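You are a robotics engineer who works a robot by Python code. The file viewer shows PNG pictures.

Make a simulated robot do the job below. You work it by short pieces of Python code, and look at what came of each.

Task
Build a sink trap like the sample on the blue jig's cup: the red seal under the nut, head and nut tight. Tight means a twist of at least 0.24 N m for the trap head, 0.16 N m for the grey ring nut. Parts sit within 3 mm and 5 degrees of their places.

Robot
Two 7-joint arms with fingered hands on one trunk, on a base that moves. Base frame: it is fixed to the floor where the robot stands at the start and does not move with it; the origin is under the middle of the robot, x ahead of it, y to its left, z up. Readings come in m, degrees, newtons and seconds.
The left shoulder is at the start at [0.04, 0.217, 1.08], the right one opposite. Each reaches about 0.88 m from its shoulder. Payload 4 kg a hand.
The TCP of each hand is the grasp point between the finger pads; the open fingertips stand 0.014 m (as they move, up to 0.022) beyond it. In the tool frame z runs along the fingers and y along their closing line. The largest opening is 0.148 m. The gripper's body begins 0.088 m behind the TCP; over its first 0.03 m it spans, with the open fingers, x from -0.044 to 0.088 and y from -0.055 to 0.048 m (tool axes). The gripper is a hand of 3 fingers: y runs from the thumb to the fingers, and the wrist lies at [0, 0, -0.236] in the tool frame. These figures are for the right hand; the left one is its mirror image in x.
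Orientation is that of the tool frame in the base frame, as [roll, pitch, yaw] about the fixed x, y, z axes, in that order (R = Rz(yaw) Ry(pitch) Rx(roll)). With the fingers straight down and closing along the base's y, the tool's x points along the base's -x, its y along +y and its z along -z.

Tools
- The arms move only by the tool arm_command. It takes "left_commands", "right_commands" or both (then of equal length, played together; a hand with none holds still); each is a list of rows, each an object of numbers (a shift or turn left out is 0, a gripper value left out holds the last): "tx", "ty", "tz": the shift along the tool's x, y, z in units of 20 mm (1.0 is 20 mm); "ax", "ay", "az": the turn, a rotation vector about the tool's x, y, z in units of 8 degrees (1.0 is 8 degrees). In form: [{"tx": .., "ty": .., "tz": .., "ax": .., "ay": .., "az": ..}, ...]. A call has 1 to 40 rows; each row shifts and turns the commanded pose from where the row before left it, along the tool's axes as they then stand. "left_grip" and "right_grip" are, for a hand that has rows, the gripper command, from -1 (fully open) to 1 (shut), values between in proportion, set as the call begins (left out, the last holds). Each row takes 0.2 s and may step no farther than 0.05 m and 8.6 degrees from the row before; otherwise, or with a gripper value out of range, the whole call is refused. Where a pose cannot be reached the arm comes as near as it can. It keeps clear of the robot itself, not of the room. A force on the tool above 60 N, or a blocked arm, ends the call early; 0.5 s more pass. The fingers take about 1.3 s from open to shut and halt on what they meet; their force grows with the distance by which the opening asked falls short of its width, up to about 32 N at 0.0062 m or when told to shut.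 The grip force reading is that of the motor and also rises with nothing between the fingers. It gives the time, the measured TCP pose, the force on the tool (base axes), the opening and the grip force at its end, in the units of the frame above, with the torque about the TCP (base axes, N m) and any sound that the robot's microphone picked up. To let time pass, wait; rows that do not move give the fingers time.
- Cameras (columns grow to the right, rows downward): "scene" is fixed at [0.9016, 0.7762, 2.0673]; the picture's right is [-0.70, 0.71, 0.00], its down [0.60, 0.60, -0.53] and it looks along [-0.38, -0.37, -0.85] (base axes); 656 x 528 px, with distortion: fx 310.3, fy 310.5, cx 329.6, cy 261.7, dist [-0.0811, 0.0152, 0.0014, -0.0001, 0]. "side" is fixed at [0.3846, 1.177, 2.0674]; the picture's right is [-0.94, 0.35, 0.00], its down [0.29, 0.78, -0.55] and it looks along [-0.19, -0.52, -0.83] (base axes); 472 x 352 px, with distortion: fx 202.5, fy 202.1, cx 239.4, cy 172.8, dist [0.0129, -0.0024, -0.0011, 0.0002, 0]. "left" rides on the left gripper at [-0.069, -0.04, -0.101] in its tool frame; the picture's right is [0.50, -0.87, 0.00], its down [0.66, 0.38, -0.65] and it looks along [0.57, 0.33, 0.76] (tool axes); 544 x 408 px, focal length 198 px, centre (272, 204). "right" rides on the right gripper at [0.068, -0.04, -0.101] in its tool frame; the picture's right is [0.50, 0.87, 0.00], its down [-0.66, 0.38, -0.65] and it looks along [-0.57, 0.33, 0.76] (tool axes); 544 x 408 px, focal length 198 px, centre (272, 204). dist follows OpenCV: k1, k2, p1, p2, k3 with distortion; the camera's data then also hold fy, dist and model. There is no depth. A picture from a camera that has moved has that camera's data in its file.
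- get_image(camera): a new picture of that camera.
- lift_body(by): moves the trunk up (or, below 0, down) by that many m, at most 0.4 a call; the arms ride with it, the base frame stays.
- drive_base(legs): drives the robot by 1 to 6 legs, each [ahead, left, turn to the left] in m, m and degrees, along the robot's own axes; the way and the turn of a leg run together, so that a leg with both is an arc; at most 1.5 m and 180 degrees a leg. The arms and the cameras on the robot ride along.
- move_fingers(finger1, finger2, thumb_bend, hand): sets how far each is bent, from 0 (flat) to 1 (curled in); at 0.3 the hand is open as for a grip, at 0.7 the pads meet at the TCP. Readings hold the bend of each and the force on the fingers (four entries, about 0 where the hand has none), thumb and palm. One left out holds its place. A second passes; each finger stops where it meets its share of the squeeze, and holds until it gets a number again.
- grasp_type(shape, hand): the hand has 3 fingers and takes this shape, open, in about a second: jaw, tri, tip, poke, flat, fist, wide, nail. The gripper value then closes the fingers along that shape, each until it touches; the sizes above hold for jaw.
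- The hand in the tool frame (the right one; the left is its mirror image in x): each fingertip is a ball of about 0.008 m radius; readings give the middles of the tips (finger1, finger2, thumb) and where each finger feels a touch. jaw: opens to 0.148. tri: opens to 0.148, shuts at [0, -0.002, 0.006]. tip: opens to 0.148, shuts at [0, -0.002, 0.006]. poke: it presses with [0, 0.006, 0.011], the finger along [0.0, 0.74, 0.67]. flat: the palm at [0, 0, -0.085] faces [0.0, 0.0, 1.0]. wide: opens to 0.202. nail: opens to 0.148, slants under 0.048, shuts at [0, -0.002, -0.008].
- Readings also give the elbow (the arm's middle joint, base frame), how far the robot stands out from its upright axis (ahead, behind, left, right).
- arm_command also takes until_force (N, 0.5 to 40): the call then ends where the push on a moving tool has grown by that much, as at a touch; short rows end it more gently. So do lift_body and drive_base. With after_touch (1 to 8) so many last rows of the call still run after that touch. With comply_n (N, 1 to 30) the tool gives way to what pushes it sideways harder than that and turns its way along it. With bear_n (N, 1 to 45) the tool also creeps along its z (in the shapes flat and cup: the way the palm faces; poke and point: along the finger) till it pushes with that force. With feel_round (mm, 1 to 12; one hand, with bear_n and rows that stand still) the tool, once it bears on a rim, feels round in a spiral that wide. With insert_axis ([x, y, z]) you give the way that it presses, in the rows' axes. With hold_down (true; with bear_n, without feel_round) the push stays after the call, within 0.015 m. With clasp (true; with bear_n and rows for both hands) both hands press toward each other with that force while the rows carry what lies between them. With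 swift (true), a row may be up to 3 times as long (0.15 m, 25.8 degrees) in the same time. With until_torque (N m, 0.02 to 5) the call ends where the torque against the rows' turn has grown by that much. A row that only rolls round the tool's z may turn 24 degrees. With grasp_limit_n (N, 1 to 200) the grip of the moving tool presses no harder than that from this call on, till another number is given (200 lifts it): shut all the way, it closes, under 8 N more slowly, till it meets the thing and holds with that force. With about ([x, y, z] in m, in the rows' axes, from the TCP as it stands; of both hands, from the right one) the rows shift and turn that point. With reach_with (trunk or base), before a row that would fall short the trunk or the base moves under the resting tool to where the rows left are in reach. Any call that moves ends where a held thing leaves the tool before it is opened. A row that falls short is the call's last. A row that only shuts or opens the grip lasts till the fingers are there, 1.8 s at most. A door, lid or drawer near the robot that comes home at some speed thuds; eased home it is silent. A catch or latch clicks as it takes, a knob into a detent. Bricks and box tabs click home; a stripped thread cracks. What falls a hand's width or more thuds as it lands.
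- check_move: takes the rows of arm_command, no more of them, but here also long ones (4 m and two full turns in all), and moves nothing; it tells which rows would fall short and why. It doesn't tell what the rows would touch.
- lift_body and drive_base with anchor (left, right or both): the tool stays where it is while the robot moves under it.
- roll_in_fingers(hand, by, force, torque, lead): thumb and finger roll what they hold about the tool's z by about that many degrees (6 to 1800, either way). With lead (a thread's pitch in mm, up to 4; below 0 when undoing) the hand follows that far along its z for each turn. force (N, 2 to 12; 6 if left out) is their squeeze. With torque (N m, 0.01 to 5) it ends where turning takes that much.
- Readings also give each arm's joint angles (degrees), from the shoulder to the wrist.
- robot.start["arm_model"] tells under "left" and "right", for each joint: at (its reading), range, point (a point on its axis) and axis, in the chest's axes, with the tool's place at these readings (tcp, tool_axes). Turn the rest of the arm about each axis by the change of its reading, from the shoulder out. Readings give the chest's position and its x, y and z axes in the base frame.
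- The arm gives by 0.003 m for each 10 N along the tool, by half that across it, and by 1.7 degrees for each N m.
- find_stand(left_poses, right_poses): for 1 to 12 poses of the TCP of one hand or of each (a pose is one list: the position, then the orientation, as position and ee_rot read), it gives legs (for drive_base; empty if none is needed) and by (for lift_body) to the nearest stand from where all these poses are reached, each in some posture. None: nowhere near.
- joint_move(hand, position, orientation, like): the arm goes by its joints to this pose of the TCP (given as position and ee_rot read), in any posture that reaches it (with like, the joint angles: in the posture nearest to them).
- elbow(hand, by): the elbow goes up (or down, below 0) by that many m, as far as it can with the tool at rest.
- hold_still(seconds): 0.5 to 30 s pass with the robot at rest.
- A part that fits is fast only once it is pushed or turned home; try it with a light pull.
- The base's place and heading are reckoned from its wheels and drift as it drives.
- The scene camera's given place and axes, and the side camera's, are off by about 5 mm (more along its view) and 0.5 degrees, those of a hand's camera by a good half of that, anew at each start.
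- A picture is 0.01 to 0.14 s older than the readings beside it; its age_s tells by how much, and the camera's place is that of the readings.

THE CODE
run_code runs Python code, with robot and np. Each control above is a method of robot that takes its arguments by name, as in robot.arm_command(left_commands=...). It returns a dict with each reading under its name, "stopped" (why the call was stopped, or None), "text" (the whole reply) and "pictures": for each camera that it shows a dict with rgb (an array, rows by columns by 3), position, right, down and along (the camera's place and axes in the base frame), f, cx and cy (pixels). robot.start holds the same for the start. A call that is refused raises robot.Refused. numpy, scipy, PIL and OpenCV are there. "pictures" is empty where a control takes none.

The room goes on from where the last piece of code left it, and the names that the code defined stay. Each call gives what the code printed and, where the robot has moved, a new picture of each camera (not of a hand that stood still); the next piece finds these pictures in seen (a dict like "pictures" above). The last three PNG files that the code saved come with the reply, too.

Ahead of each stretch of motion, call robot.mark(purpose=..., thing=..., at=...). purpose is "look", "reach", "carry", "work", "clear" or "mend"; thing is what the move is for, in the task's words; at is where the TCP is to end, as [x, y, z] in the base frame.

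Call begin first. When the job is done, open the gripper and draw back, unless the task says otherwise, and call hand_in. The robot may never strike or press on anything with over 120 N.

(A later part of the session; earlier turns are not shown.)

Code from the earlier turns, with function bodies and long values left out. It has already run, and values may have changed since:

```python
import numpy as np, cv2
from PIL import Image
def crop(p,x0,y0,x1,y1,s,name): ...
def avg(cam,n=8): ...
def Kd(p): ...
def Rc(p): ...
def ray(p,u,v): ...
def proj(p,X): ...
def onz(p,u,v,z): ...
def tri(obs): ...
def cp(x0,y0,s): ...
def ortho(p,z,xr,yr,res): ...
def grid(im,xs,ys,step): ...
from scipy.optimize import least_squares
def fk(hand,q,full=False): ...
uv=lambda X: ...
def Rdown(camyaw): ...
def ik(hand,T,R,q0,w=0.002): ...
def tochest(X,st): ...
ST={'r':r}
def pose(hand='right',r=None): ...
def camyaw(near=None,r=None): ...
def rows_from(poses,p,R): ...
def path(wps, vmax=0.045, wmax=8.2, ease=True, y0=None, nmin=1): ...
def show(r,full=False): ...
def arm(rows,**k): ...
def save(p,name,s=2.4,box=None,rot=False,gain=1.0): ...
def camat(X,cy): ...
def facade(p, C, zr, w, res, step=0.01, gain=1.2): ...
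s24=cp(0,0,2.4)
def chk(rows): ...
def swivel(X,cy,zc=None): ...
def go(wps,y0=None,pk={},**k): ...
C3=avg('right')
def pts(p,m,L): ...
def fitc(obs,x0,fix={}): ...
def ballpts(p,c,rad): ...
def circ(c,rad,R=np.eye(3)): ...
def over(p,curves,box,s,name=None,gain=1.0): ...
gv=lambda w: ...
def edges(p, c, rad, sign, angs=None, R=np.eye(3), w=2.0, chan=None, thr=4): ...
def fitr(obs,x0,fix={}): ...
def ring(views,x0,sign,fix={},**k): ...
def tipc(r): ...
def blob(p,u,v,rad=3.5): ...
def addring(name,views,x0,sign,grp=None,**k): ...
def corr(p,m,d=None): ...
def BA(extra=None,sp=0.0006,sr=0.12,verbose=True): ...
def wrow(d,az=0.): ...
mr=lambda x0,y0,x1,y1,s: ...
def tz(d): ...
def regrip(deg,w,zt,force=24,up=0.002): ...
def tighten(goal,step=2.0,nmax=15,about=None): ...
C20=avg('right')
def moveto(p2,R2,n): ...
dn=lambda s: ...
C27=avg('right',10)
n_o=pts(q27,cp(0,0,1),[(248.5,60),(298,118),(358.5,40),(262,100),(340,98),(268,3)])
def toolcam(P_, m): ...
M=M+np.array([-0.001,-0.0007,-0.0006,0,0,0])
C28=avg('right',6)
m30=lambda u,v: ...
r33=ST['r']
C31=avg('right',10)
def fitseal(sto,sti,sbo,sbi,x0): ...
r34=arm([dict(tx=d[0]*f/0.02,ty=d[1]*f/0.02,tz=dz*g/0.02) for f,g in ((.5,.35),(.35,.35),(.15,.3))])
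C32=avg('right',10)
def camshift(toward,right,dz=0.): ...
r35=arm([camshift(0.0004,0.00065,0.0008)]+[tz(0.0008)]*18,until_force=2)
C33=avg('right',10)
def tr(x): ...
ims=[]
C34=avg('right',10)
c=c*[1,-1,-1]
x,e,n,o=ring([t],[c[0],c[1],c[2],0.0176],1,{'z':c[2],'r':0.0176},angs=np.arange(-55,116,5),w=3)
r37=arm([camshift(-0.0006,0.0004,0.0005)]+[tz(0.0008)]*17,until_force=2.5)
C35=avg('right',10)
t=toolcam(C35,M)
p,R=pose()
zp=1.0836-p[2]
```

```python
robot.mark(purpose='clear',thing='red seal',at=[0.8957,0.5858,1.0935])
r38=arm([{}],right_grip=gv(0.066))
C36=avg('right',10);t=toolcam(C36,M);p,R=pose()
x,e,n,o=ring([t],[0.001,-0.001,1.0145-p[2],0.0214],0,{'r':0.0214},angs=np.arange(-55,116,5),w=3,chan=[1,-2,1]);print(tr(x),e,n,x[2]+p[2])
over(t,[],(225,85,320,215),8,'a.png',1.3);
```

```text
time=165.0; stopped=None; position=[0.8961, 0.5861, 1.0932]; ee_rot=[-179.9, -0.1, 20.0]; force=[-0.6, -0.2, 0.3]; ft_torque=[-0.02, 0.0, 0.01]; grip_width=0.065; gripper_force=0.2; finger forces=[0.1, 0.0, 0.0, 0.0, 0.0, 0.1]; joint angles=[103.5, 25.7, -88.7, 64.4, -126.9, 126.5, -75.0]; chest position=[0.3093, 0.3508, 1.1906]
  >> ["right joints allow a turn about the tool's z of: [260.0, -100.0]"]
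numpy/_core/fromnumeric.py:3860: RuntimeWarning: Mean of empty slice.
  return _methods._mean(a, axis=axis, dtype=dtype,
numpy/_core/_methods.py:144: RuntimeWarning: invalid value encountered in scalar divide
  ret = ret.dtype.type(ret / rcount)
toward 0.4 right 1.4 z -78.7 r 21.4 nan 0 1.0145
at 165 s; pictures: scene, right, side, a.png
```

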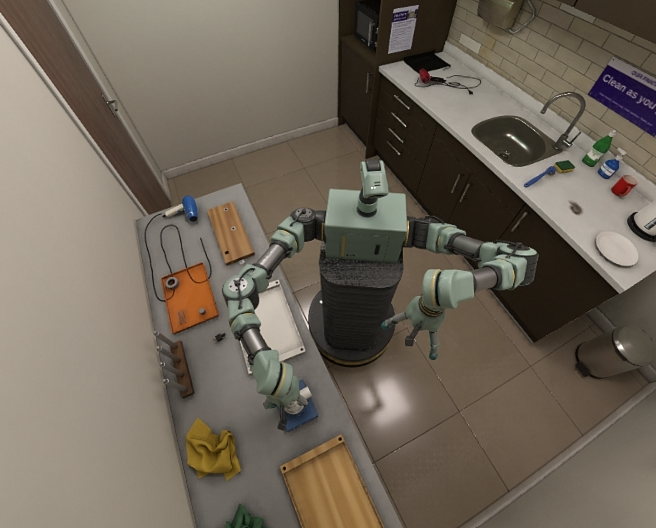

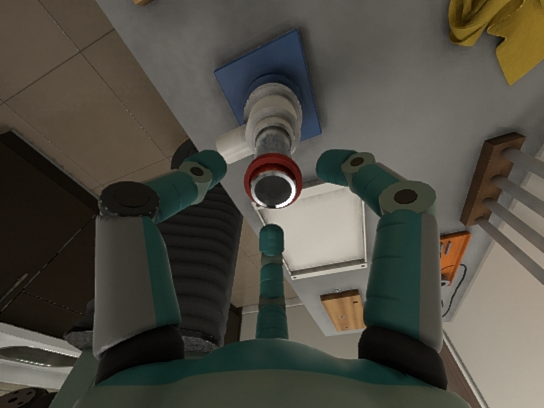

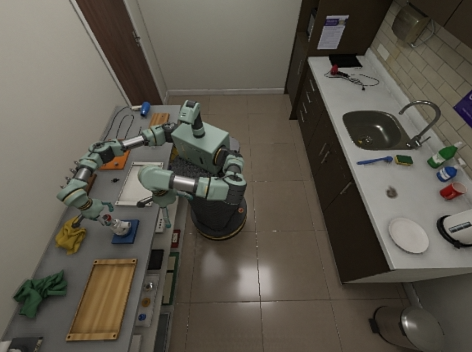

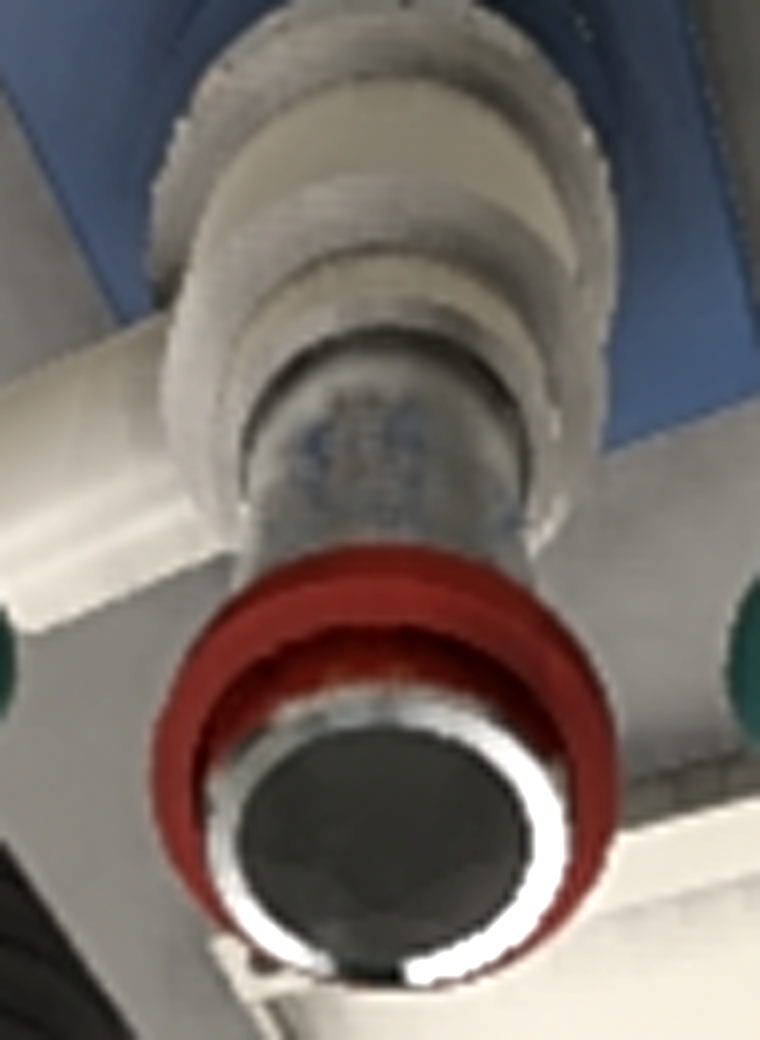

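```python
m36=cp(225,85,8)
sto=pts(t,m36,[(385,574),(290,592),(480,592),(560,655),(210,655),(152,780),(619,785),(175,880),(595,885),(215,935)])
sti=pts(t,m36,[(385,624),(300,640),(470,640),(535,690),(232,692),(194,780),(574,780)])
sbo=pts(t,m36,[(385,542),(290,560),(480,560),(560,620),(215,615)])
def fitseal2(groups,x0,h=0.0063):
    def f(x):
        c=x[:3];n=np.array([x[3],x[4],1.]);n/=np.linalg.norm(n);res=[]
        for obs,rad,k in groups:
            for o in obs:
                a,b=ray(*o);c2=c-n*h*k;X=a+b*((c2-a)@n)/(b@n);res.append((np.linalg.norm(X-c2)-rad)*1000)
        return res+[x[3]*2,x[4]*2]
    s=least_squares(f,x0,x_scale=0.001);return s.x.round(4),np.sqrt(np.mean(s.fun**2)).round(2)
xs2,e=fitseal2([(sto,.0214,0),(sti,.0167,0),(sbo,.0214,1)],[0.001,0,-0.015,0,0]);print(xs2,e,tr(np.r_[xs2[:3],0]),'tilt',np.degrees(xs2[3:]))
pi36=pts(t,m36,[(238,843),(385,724),(533,843),(385,962),(280,760),(490,760),(280,928),(490,928)])
xp=fitc(pi36,[0,0,-.01,.0131],{'z':-.0096})[0];print(tr(xp))
```

```text
[ 0.0012 -0.0004 -0.0155  0.1032  0.0586] 0.37 toward 0.8 right 0.9 z -15.5 r 0.0 tilt [5.91292445 3.35753268]
toward -0.4 right 1.1 z -9.6 r 13.0
at 165 s; pictures: none, as the robot has not moved
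```

```python
robot.mark(purpose='work',thing='red seal',at=[0.897,0.586,1.017])
arm([camshift(0.0001,0.0005,0.0065)]*2,right_grip=gv(0.056))
r39=arm([{}]*3,right_grip=1,grasp_limit_n=6)
print(r39['right_fingertips'],r39.get('right_touch'),tipc(r39))
C37=avg('right',6)
over(C37,[],(215,95,330,235),7,'a.png',1.3);
```

```text
time=166.0; stopped=None; position=[0.8958, 0.5872, 1.0809]; ee_rot=[-179.9, 0.0, 19.9]; force=[-0.8, 0.2, -0.8]; ft_torque=[-0.03, -0.05, -0.05]; grip_width=0.0533; gripper_force=0.0; finger forces=[0.0, 0.1, 0.0, 0.0, 0.1, 0.0]; joint angles=[102.0, 26.1, -88.3, 65.6, -127.1, 125.2, -73.6]; chest position=[0.3094, 0.3509, 1.1906]
  >> ["right joints allow a turn about the tool's z of: [260.0, -100.0]"]
time=167.5; stopped=None; position=[0.896, 0.5871, 1.081]; ee_rot=[-179.9, -0.1, 20.0]; force=[0.4, -0.5, -0.4]; ft_torque=[0.01, 0.0, 0.02]; grip_width=0.0377; gripper_force=4.0; finger forces=[4.0, 3.0, 0.1, 0.0, 2.8, 0.1]; joint angles=[102.1, 26.1, -88.3, 65.6, -127.1, 125.2, -73.6]; chest position=[0.3094, 0.3508, 1.1906]
  >> ["right joints allow a turn about the tool's z of: [260.0, -100.0]"]
[[0.024, 0.0149, 0.0062], [-0.0241, 0.0136, 0.0066], [0.0005, -0.0263, 0.0062]] [[0.0183, 0.0124, 0.0057], [-0.0184, 0.0108, 0.0063], [0.0003, -0.0186, 0.0051]] (array([0.00030505, 0.00111326]), np.float64(0.02741395525109447))
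at 168 s; pictures: scene, right, side, a.png
```

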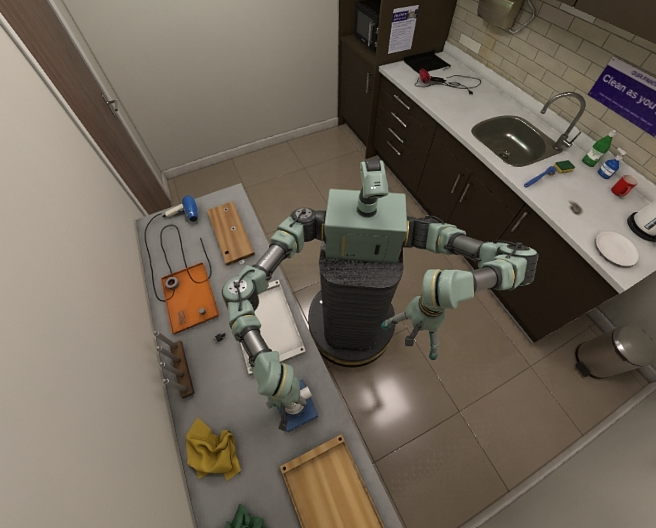

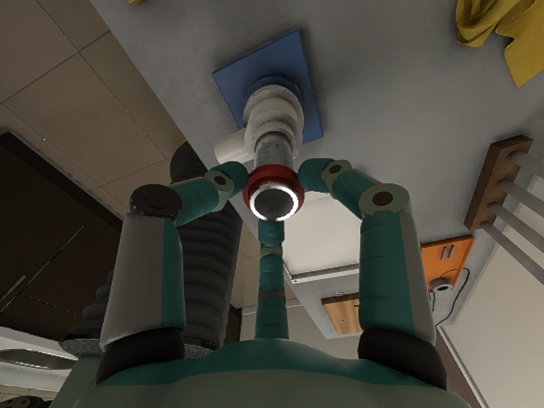

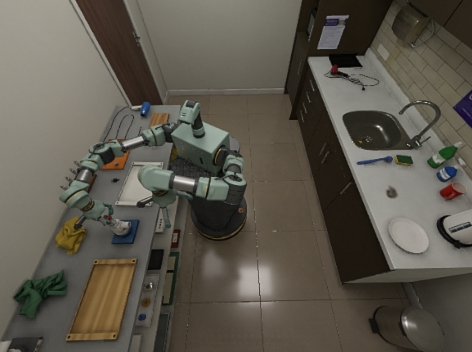

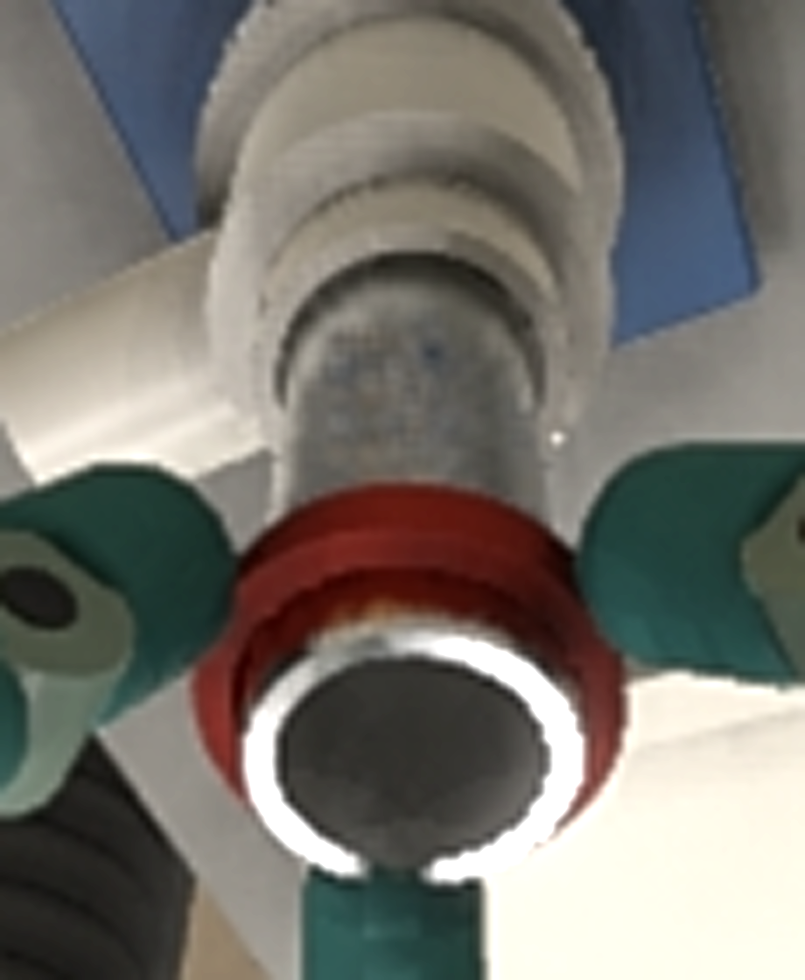

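```python
r40=arm([camshift(0.00007,0,0.004)]*14+[tz(0.0012)]*12,until_force=4,grasp_limit_n=8)
print(r40['right_fingertips'],r40.get('right_touch'))
C38=avg('right',6)
over(C38,[],(205,85,340,300),5,'a.png',1.3);
```

```text
time=172.7; stopped=stopped in row 24 (right hand): the force on the tool changed by as much as was asked; the commanded pose now lies on the row's line, as far along as the tool got; position=[0.8975, 0.5862, 1.018]; ee_rot=[-179.8, 0.0, 20.0]; force=[-1.0, -0.1, 2.6]; ft_torque=[0.03, 0.02, 0.01]; grip_width=0.0384; gripper_force=7.8; finger forces=[7.7, 7.7, 0.0, 0.1, 5.9, 0.1]; joint angles=[95.2, 27.6, -87.1, 68.8, -127.8, 118.7, -68.5]; chest position=[0.309, 0.3507, 1.1906]
  >> ["right joints allow a turn about the tool's z of: [260.0, -110.0]", "stopped in row 24 (right hand): the force on the tool changed by as much as was asked; the commanded pose now lies on the row's line, as far along as the tool got"]
[[0.024, 0.0149, 0.0062], [-0.0236, 0.0137, 0.0048], [-0.0003, -0.024, 0.0055]] [[0.0189, 0.0119, 0.0058], [-0.0178, 0.013, 0.0056], [-0.0003, -0.0191, 0.006]]
at 173 s; pictures: scene, right, side, a.png
```

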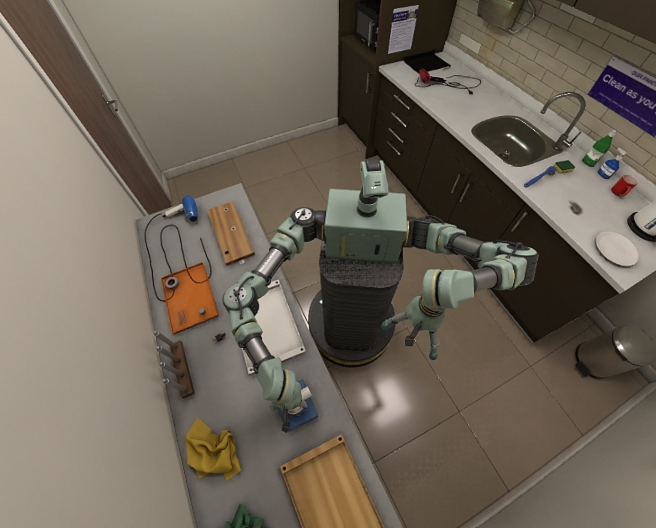

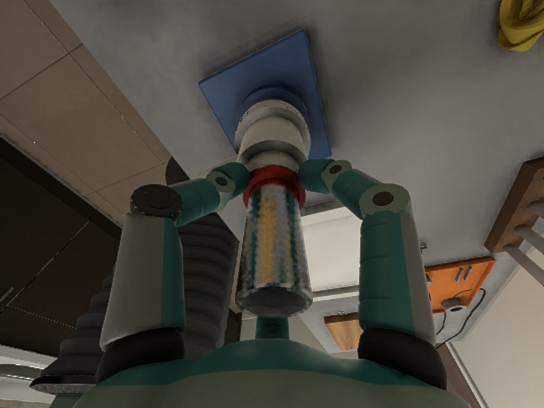

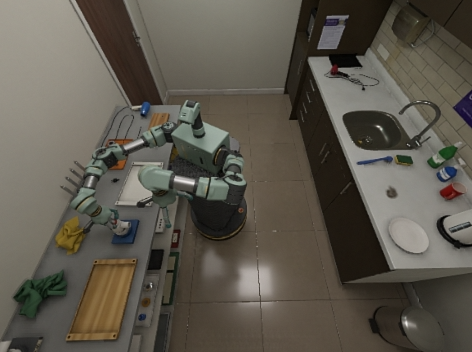

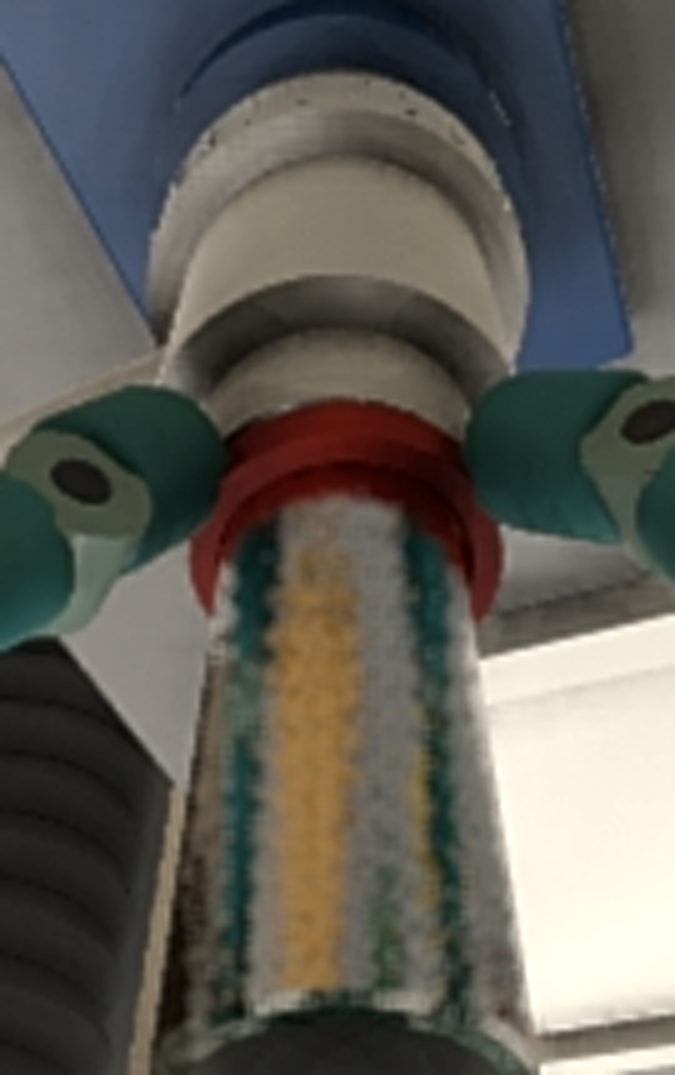

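```python
q27=corr(C27,M);q28=corr(C28,M);q3=corr(C3,M);q20=corr(C20,M)
Un=np.array([0.944,-0.33]);Vn=np.array([0.33,0.944])
NUT=fitc([(q27,)+o[1:] for o in n_o],[.968,-.177,.877,.027],{'z':.8775})[0];print(NUT)
im,xs_,ys_=ortho(q3,0.865,(0.88,1.14),(-0.30,-0.06),0.0003)
im=im.copy()
def o2p(X): return (int(round((ys_[0]-X[1])/0.0003)),int(round((xs_[0]-X[0])/0.0003)))
cv2.circle(im,o2p(NUT),int(.0273/.0003),(0,255,0),1)
for a in (248,8,128):
    X=NUT[:2]+0.040*np.array([np.cos(np.radians(a)),np.sin(np.radians(a))]);cv2.circle(im,o2p(X),int(.008/.0003),(0,255,255),1)
im2,_,_=ortho(q27,0.865,(0.88,1.14),(-0.30,-0.06),0.0003);im2=im2.copy()
cv2.circle(im2,o2p(NUT),int(.0273/.0003),(0,255,0),1)
for a in (248,8,128):
    X=NUT[:2]+0.040*np.array([np.cos(np.radians(a)),np.sin(np.radians(a))]);cv2.circle(im2,o2p(X),int(.008/.0003),(0,255,255),1)
Image.fromarray(np.hstack([im,im2])).save('a.png')
print('table back edge u',[round(float(onz(q3,*s24(*o),0.852)[:2]@Un),3) for o in [(1186,0),(1058,305)]],'nut u',NUT[:2]@Un)
```

```text
[ 0.9677 -0.1758  0.8775  0.0276]
table back edge u [1.086, 1.089] nut u 0.9715228
at 173 s; pictures: a.png
```

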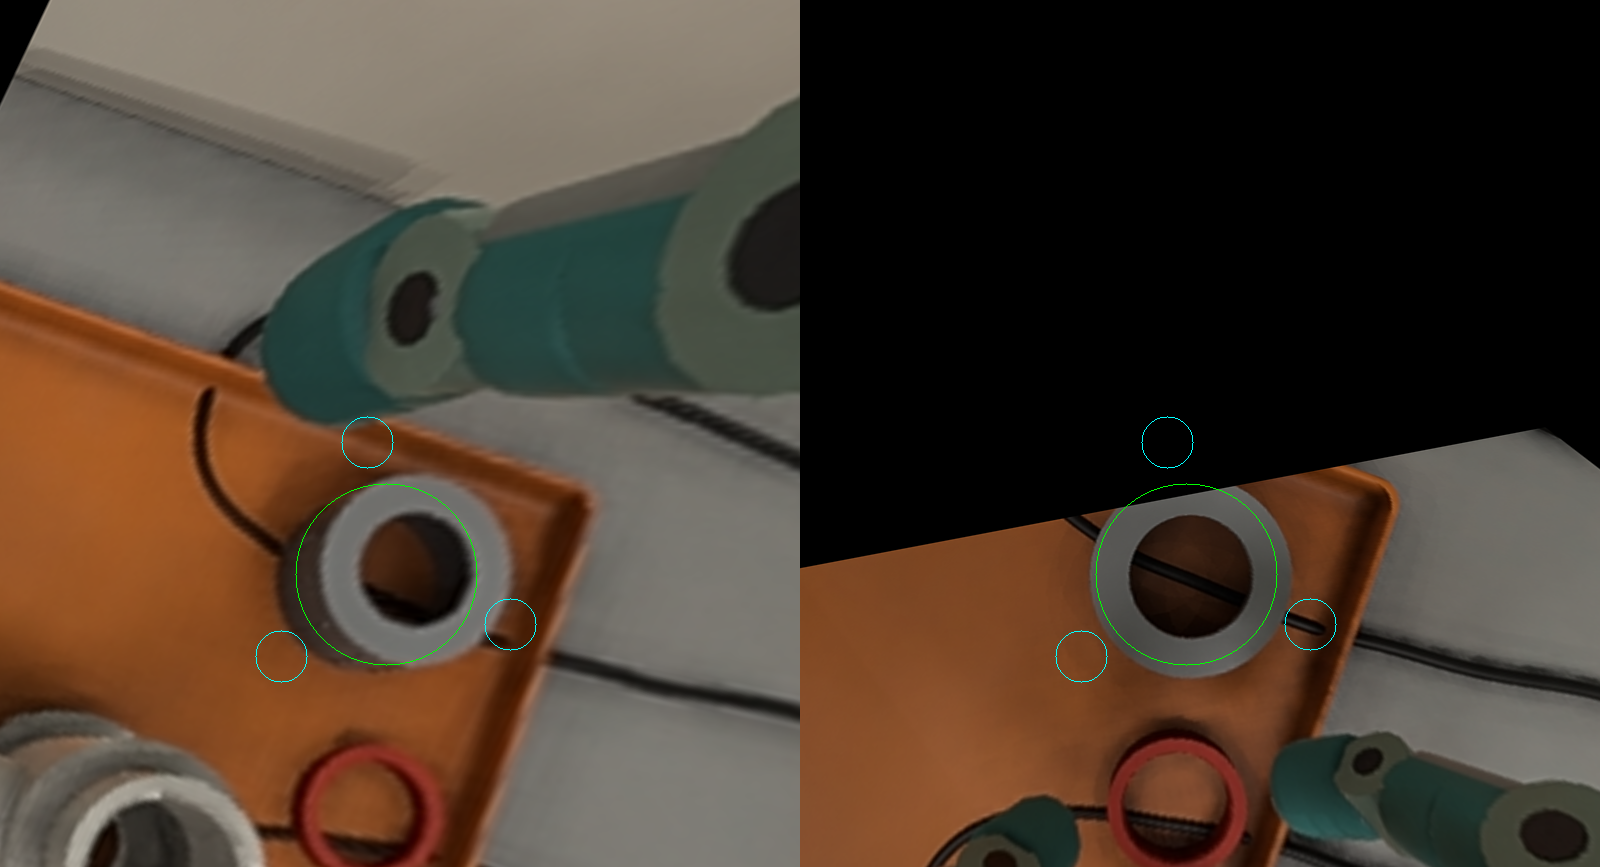

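```python
robot.mark(purpose='clear',thing='red seal',at=[0.8975,0.586,1.115])
arm([{}],right_grip=gv(0.066))
C39=avg('right',6);r41=ST['r']
save(C39,'b.png',7,(215,95,330,235),gain=1.3)
robot.mark(purpose='reach',thing='grey ring nut',at=[0.9677,-0.176,0.877])
go([[0.8975,0.586,1.06,230],[0.898,0.585,1.095,230],[0.899,0.570,1.122,230],[0.908,0.49,1.125,231],[0.935,0.25,1.04,236],[0.955,-0.05,0.965,243],[0.9677,-0.176,0.915,247]],y0=230)
C40=avg('right',10);r42=ST['r']
save(C40,'a.png',5,(170,80,380,290),gain=1.2)
```

```text
time=173.9; stopped=None; position=[0.897, 0.5869, 1.0191]; ee_rot=[-179.9, 0.0, 20.0]; force=[-0.3, 0.0, 0.4]; ft_torque=[-0.01, -0.01, -0.01]; grip_width=0.0661; gripper_force=0.1; finger forces=[0.1, 0.0, 0.0, 0.0, 0.1, 0.0]; joint angles=[95.2, 27.7, -87.1, 69.2, -127.9, 118.7, -68.3]; chest position=[0.3094, 0.3508, 1.1906]
  >> ["right joints allow a turn about the tool's z of: [260.0, -110.0]"]
time=180.5; stopped=None; position=[0.9697, -0.1789, 0.9126]; ee_rot=[179.9, -0.1, 36.9]; force=[0.1, 0.3, 0.1]; ft_torque=[0.0, 0.03, -0.02]; grip_width=0.0663; gripper_force=0.1; finger forces=[0.0, 0.0, 0.1, 0.0, 0.0, 0.0]; joint angles=[71.7, 94.8, -90.3, 39.9, -103.0, 94.8, -171.8]; chest position=[0.3088, 0.347, 1.1939]
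  >> ["right joints allow a turn about the tool's z of: [340.0, 0.0]"]
at 180 s; pictures: scene, right, side, b.png, a.png
```

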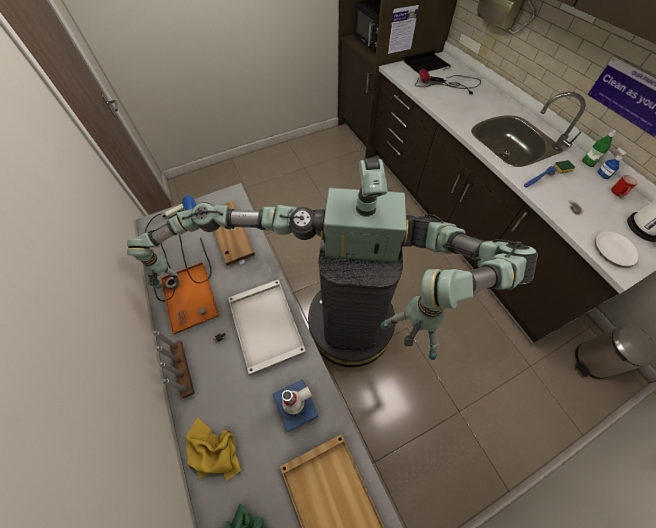

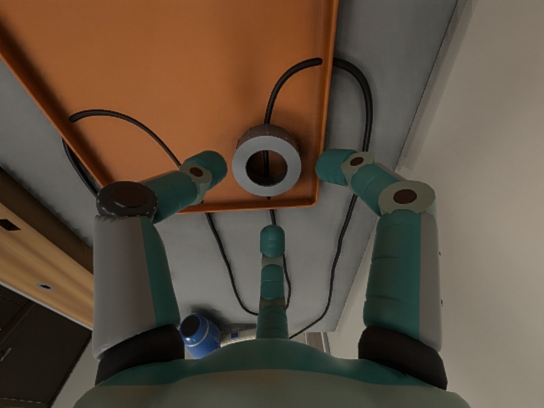

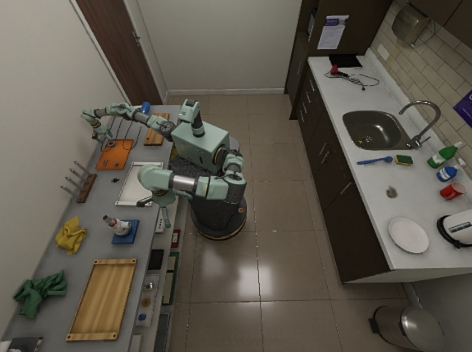

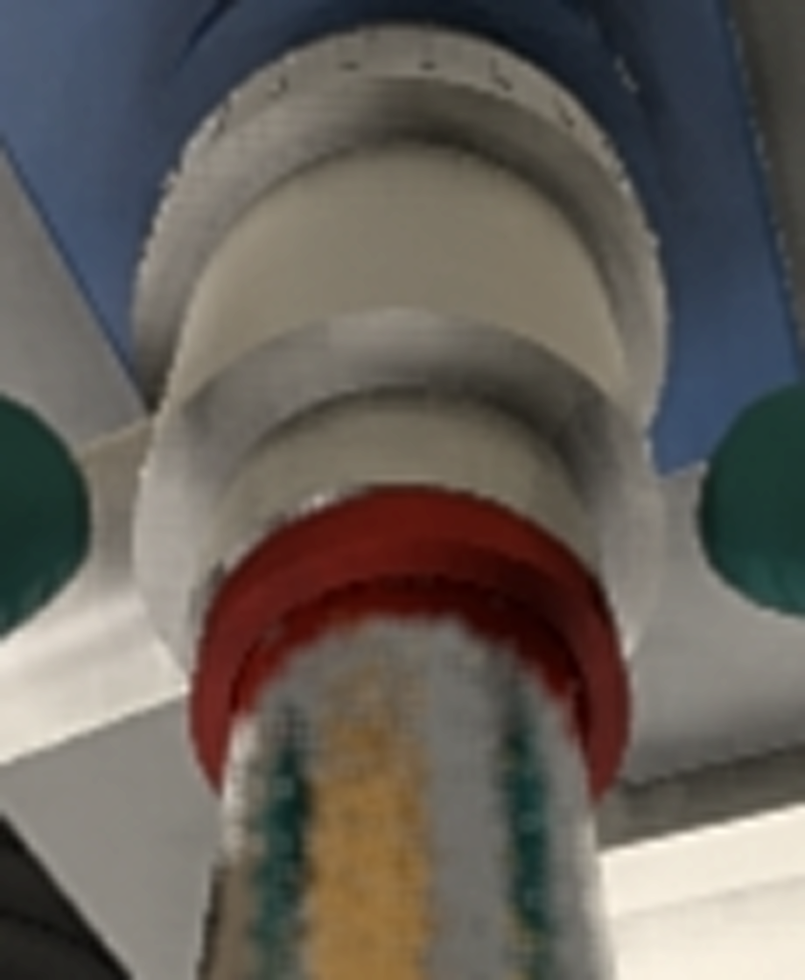

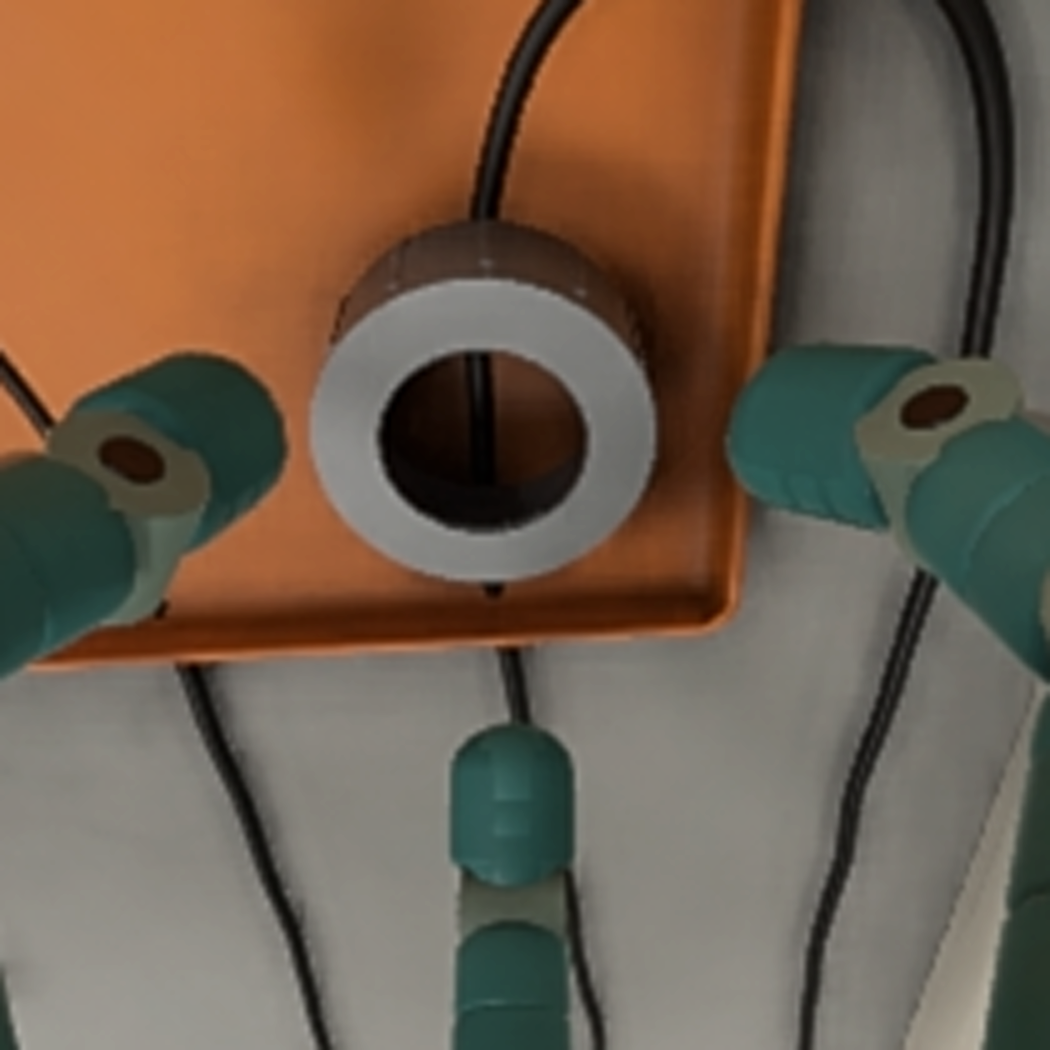

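```python
t=toolcam(C40,M);p,R=pose();m40=cp(170,80,5)
z0=0.8775-p[2]
x0=fitc(pts(t,m40,[(310,430),(483,278),(657,430),(483,582)]),[0,0,z0,.027],{'z':z0})[0]
xo,e,n,oo=ring([t],x0,0,{'z':z0},chan=[-1,0,2]);xi,e2,n2,oi=ring([t],[xo[0],xo[1],z0,.0166],1,{'z':z0},chan=[0,0,1])
print(tr(xo),e,n,'|',tr(xi),e2,n2)
xb=fitc(pts(t,m40,[(485,219),(410,235),(560,235),(355,285),(618,285)]),xo-[0,0,.022,0],{'x':xo[0],'y':xo[1],'r':xo[3]});print('bottom',tr(xb[0]),xb[1])
d=R@np.array([xo[0],-xo[1],0])
tg=[p[0]+d[0],p[1]+d[1]];print(tg)
r43=go([[tg[0],tg[1],0.895,245],[tg[0],tg[1],0.8765,245]],y0=247,pk=dict(vmax=0.01),until_force=4)
C41=avg('right',6);t=toolcam(C41,M);p,R=pose()
xo,e,n,oo=ring([t],[0,0,0.8775-p[2],.0273],0,{'r':.0273},chan=[-1,0,2],w=4);xi,e2,n2,oi=ring([t],[xo[0],xo[1],xo[2],.0166],1,{'z':xo[2]},chan=[0,0,1],w=3)
print(tr(xo),e,n,'|',tr(xi),e2,n2)
over(t,[proj(t,circ([0,0,xo[2]],.0273))],(190,110,360,270),6,'a.png',1.3);
```

```text
toward 2.1 right -4.2 z -35.1 r 27.3 0.09 59 | toward 2.2 right -4.2 z -35.1 r 16.5 0.07 58
bottom toward 2.1 right -4.2 z -59.6 r 27.3 0.27
[np.float64(0.9666381356560203), np.float64(-0.1753216050266906)]
time=182.5; stopped=None; position=[0.9657, -0.1734, 0.8782]; ee_rot=[-180.0, 0.1, 35.3]; force=[0.5, 0.9, -0.2]; ft_torque=[0.01, 0.04, 0.03]; grip_width=0.0663; gripper_force=0.0; finger forces=[0.0, 0.1, 0.0, 0.0, 0.0, 0.0]; joint angles=[69.0, 93.7, -97.9, 40.9, -91.5, 86.2, -166.9]; chest position=[0.309, 0.3471, 1.1939]
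  >> ["right joints allow a turn about the tool's z of: [340.0, 0.0]"]
toward -2.3 right 0.8 z -0.6 r 27.3 0.09 58 | toward -2.2 right 0.8 z -0.6 r 16.6 0.06 60
at 182 s; pictures: scene, right, side, a.png
```

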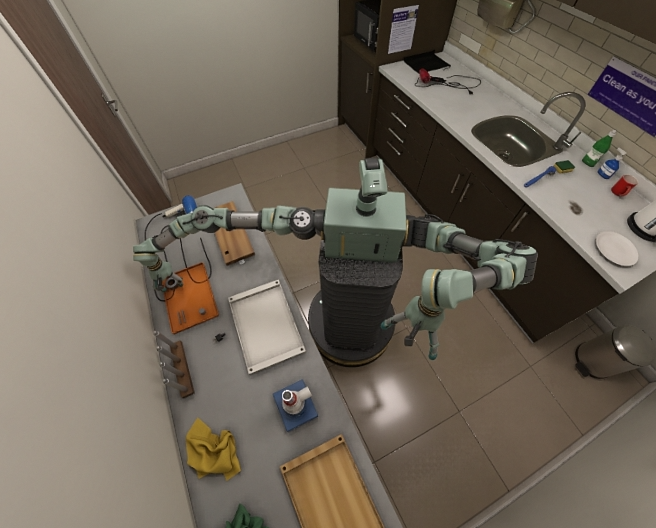

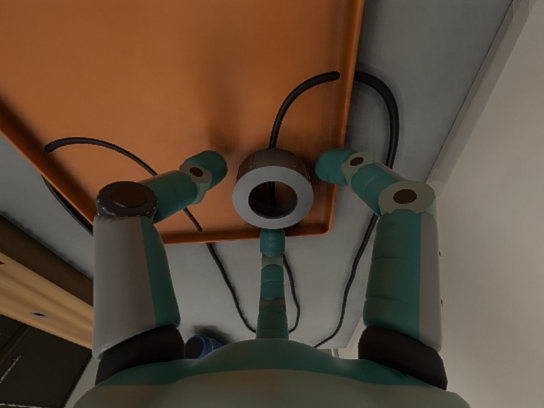

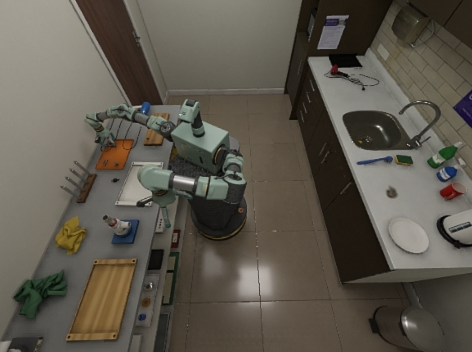

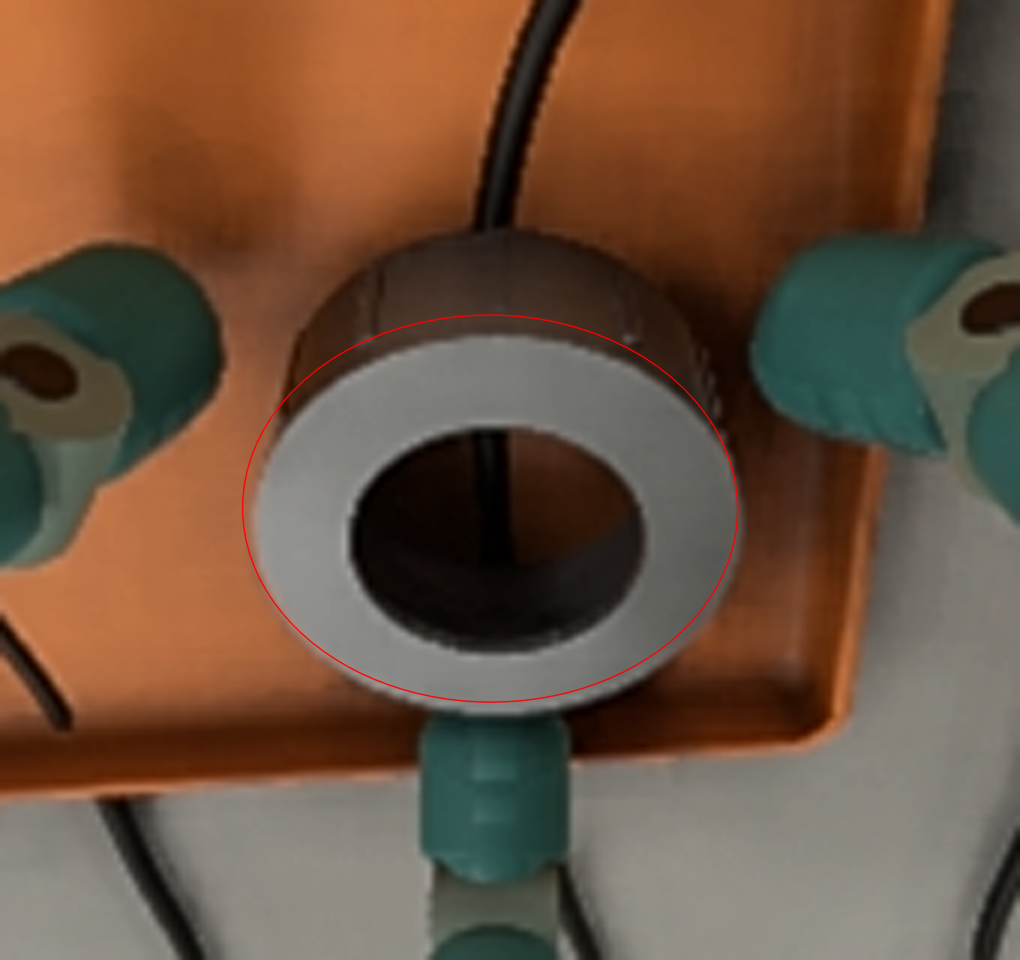

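```python
arm([camshift(-0.0009,0.0001,0.00125)]*2,until_force=3)
r44=arm([{}]*2,right_grip=1,grasp_limit_n=20)
print(r44['right_fingertips'],r44.get('right_touch'),tipc(r44))
C42=avg('right',6);t=toolcam(C42,M);p,R=pose()
def nutfit(P_,x0=[0,0,0.002]):
    t=toolcam(P_,M)
    xo,e,n,oo=ring([t],list(x0)+[.0273],0,{'r':.0273},chan=[-1,0,2],w=4);xi,e2,n2,oi=ring([t],[xo[0],xo[1],xo[2],.0166],1,{'z':xo[2]},chan=[0,0,1],w=3)
    print(tr(xo),e,n,'|',tr(xi),e2,n2);return xo,xi,oo,oi
xo,xi,oo,oi=nutfit(C42)
over(t,[proj(t,circ(xo[:3],.0273))],(190,110,360,270),6,'a.png',1.3);
```

```text
time=183.4; stopped=None; position=[0.9651, -0.1737, 0.876]; ee_rot=[-180.0, 0.0, 35.3]; force=[-0.1, -0.2, 0.9]; ft_torque=[-0.04, -0.01, 0.0]; grip_width=0.0662; gripper_force=0.0; finger forces=[0.8, 0.0, 0.0, 0.1, 0.0, 0.0]; joint angles=[68.7, 93.7, -98.5, 40.8, -90.4, 85.5, -167.0]; chest position=[0.3087, 0.3472, 1.1939]
  >> ["right joints allow a turn about the tool's z of: [340.0, 0.0]"]
time=185.1; stopped=None; position=[0.9654, -0.1738, 0.8755]; ee_rot=[-180.0, 0.1, 35.3]; force=[-0.5, -0.1, 1.0]; ft_torque=[-0.04, -0.01, 0.01]; grip_width=0.05; gripper_force=20.5; finger forces=[17.4, 16.9, 0.1, 0.0, 16.8, 0.0]; joint angles=[68.6, 93.6, -98.6, 40.7, -90.3, 85.5, -167.0]; chest position=[0.3089, 0.347, 1.1939]
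  >> ["right joints allow a turn about the tool's z of: [340.0, 0.0]"]
[[0.0276, 0.0162, 0.0061], [-0.0278, 0.0165, 0.0051], [-0.0001, -0.0313, 0.0051]] [[0.0234, 0.0134, 0.0055], [-0.0236, 0.0128, 0.0053], [0.0009, -0.0259, 0.0054]] (array([-0.00018542,  0.00057655]), np.float64(0.03187666218306679))
toward -0.9 right 0.0 z 3.1 r 27.3 0.11 54 | toward -0.9 right 0.0 z 3.1 r 16.6 0.08 60
at 185 s; pictures: scene, right, side, a.png
```

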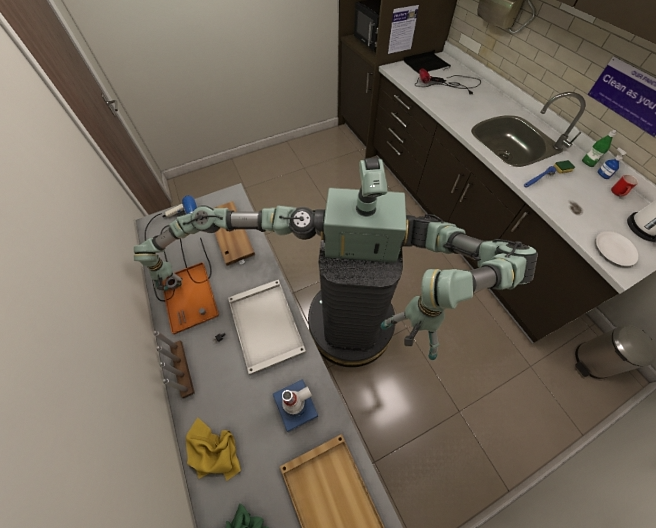

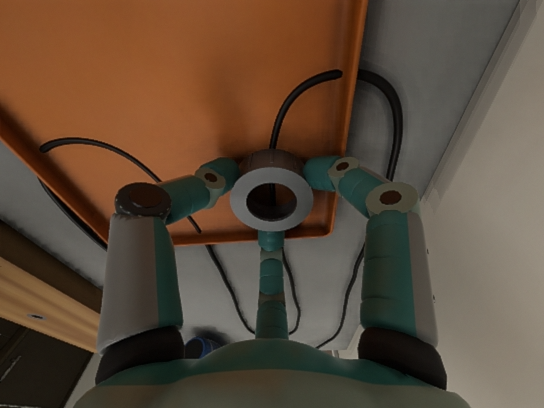

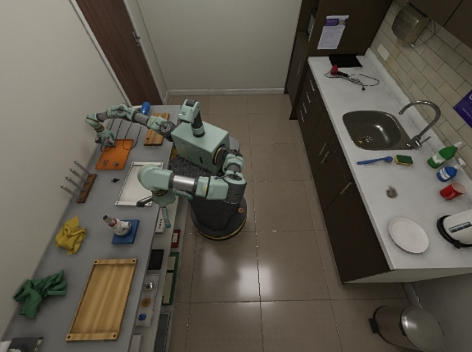

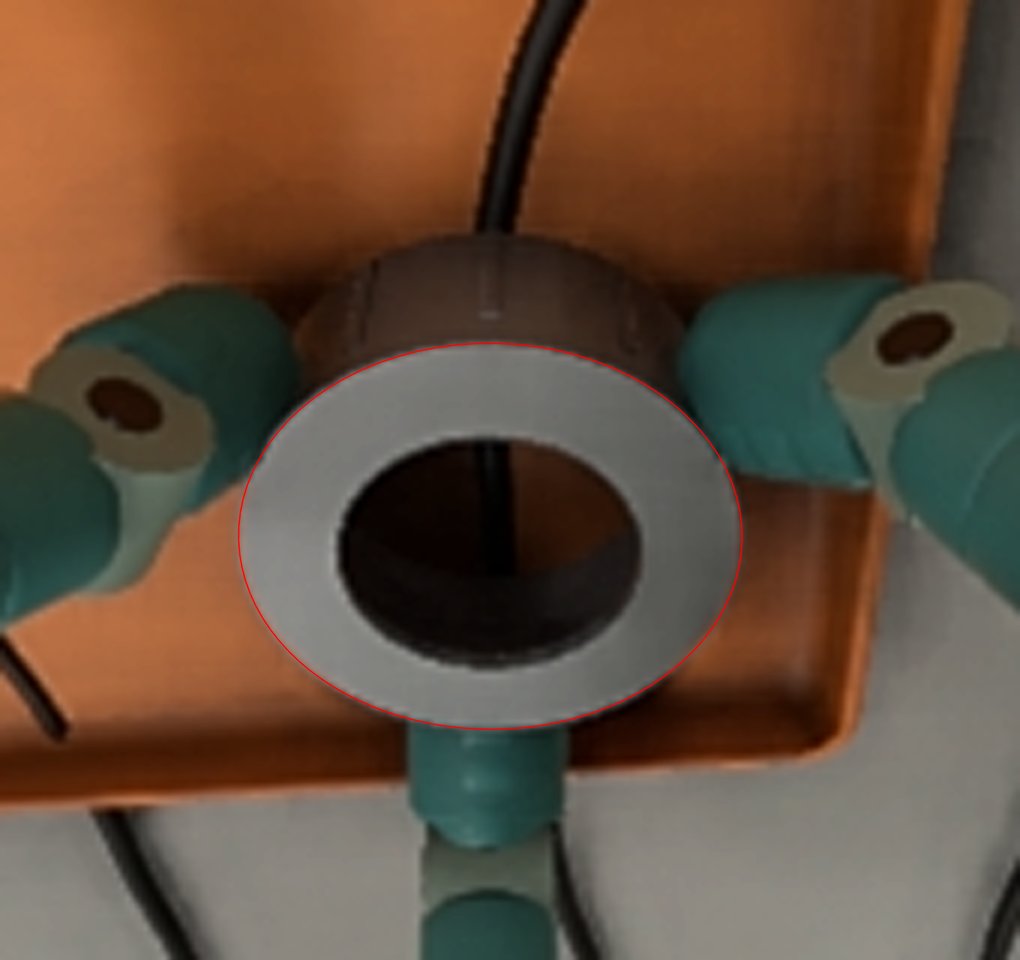

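```python
robot.mark(purpose='carry',thing='grey ring nut',at=[0.898,0.586,1.025])
r45=go([[0.964,-0.172,0.905,244],[0.955,-0.09,0.955,243],[0.94,0.10,1.02,250],[0.922,0.33,1.09,277],[0.905,0.52,1.135,305],[0.898,0.586,1.12,313]],y0=245,pk=dict(vmax=0.04))
C43=avg('right',10);t=toolcam(C43,M);p,R=pose()
xo,xi,oo,oi=nutfit(C43,[-0.001,0,0.003])
c=R.T@(np.array([0.8985,0.586,1.008])-p);c=c*[1,-1,-1];print('pred',tr(np.r_[c,0]))
Image.fromarray(np.hstack([over(t,[],(225,70,320,240),6.5,gain=1.3),over(t,[proj(t,circ(c+[0,0,.0063],.0214)),proj(t,circ(c+[0,0,.0756],.0162)),proj(t,circ(c+[0,0,-.0195],.029))],(225,70,320,240),6.5,gain=1.3)])).save('a.png')
```

```text
time=190.9; stopped=None; position=[0.9023, 0.5849, 1.1205]; ee_rot=[-180.0, 0.0, 102.6]; force=[-0.5, 0.8, 0.2]; ft_torque=[-0.02, -0.02, -0.01]; grip_width=0.0499; gripper_force=19.8; finger forces=[18.5, 16.3, 0.0, 0.0, 17.5, 0.0]; joint angles=[106.4, 24.6, -90.4, 60.7, -126.2, 128.6, -161.7]; chest position=[0.3092, 0.3511, 1.1944]
  >> ["right joints allow a turn about the tool's z of: [350.0, -10.0]"]
toward -0.7 right 0.4 z 2.6 r 27.3 0.13 49 | toward -0.6 right 0.3 z 2.6 r 16.7 0.12 41
pred toward 3.4 right -2.1 z -112.5 r 0.0
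at 191 s; pictures: scene, right, side, a.png
```

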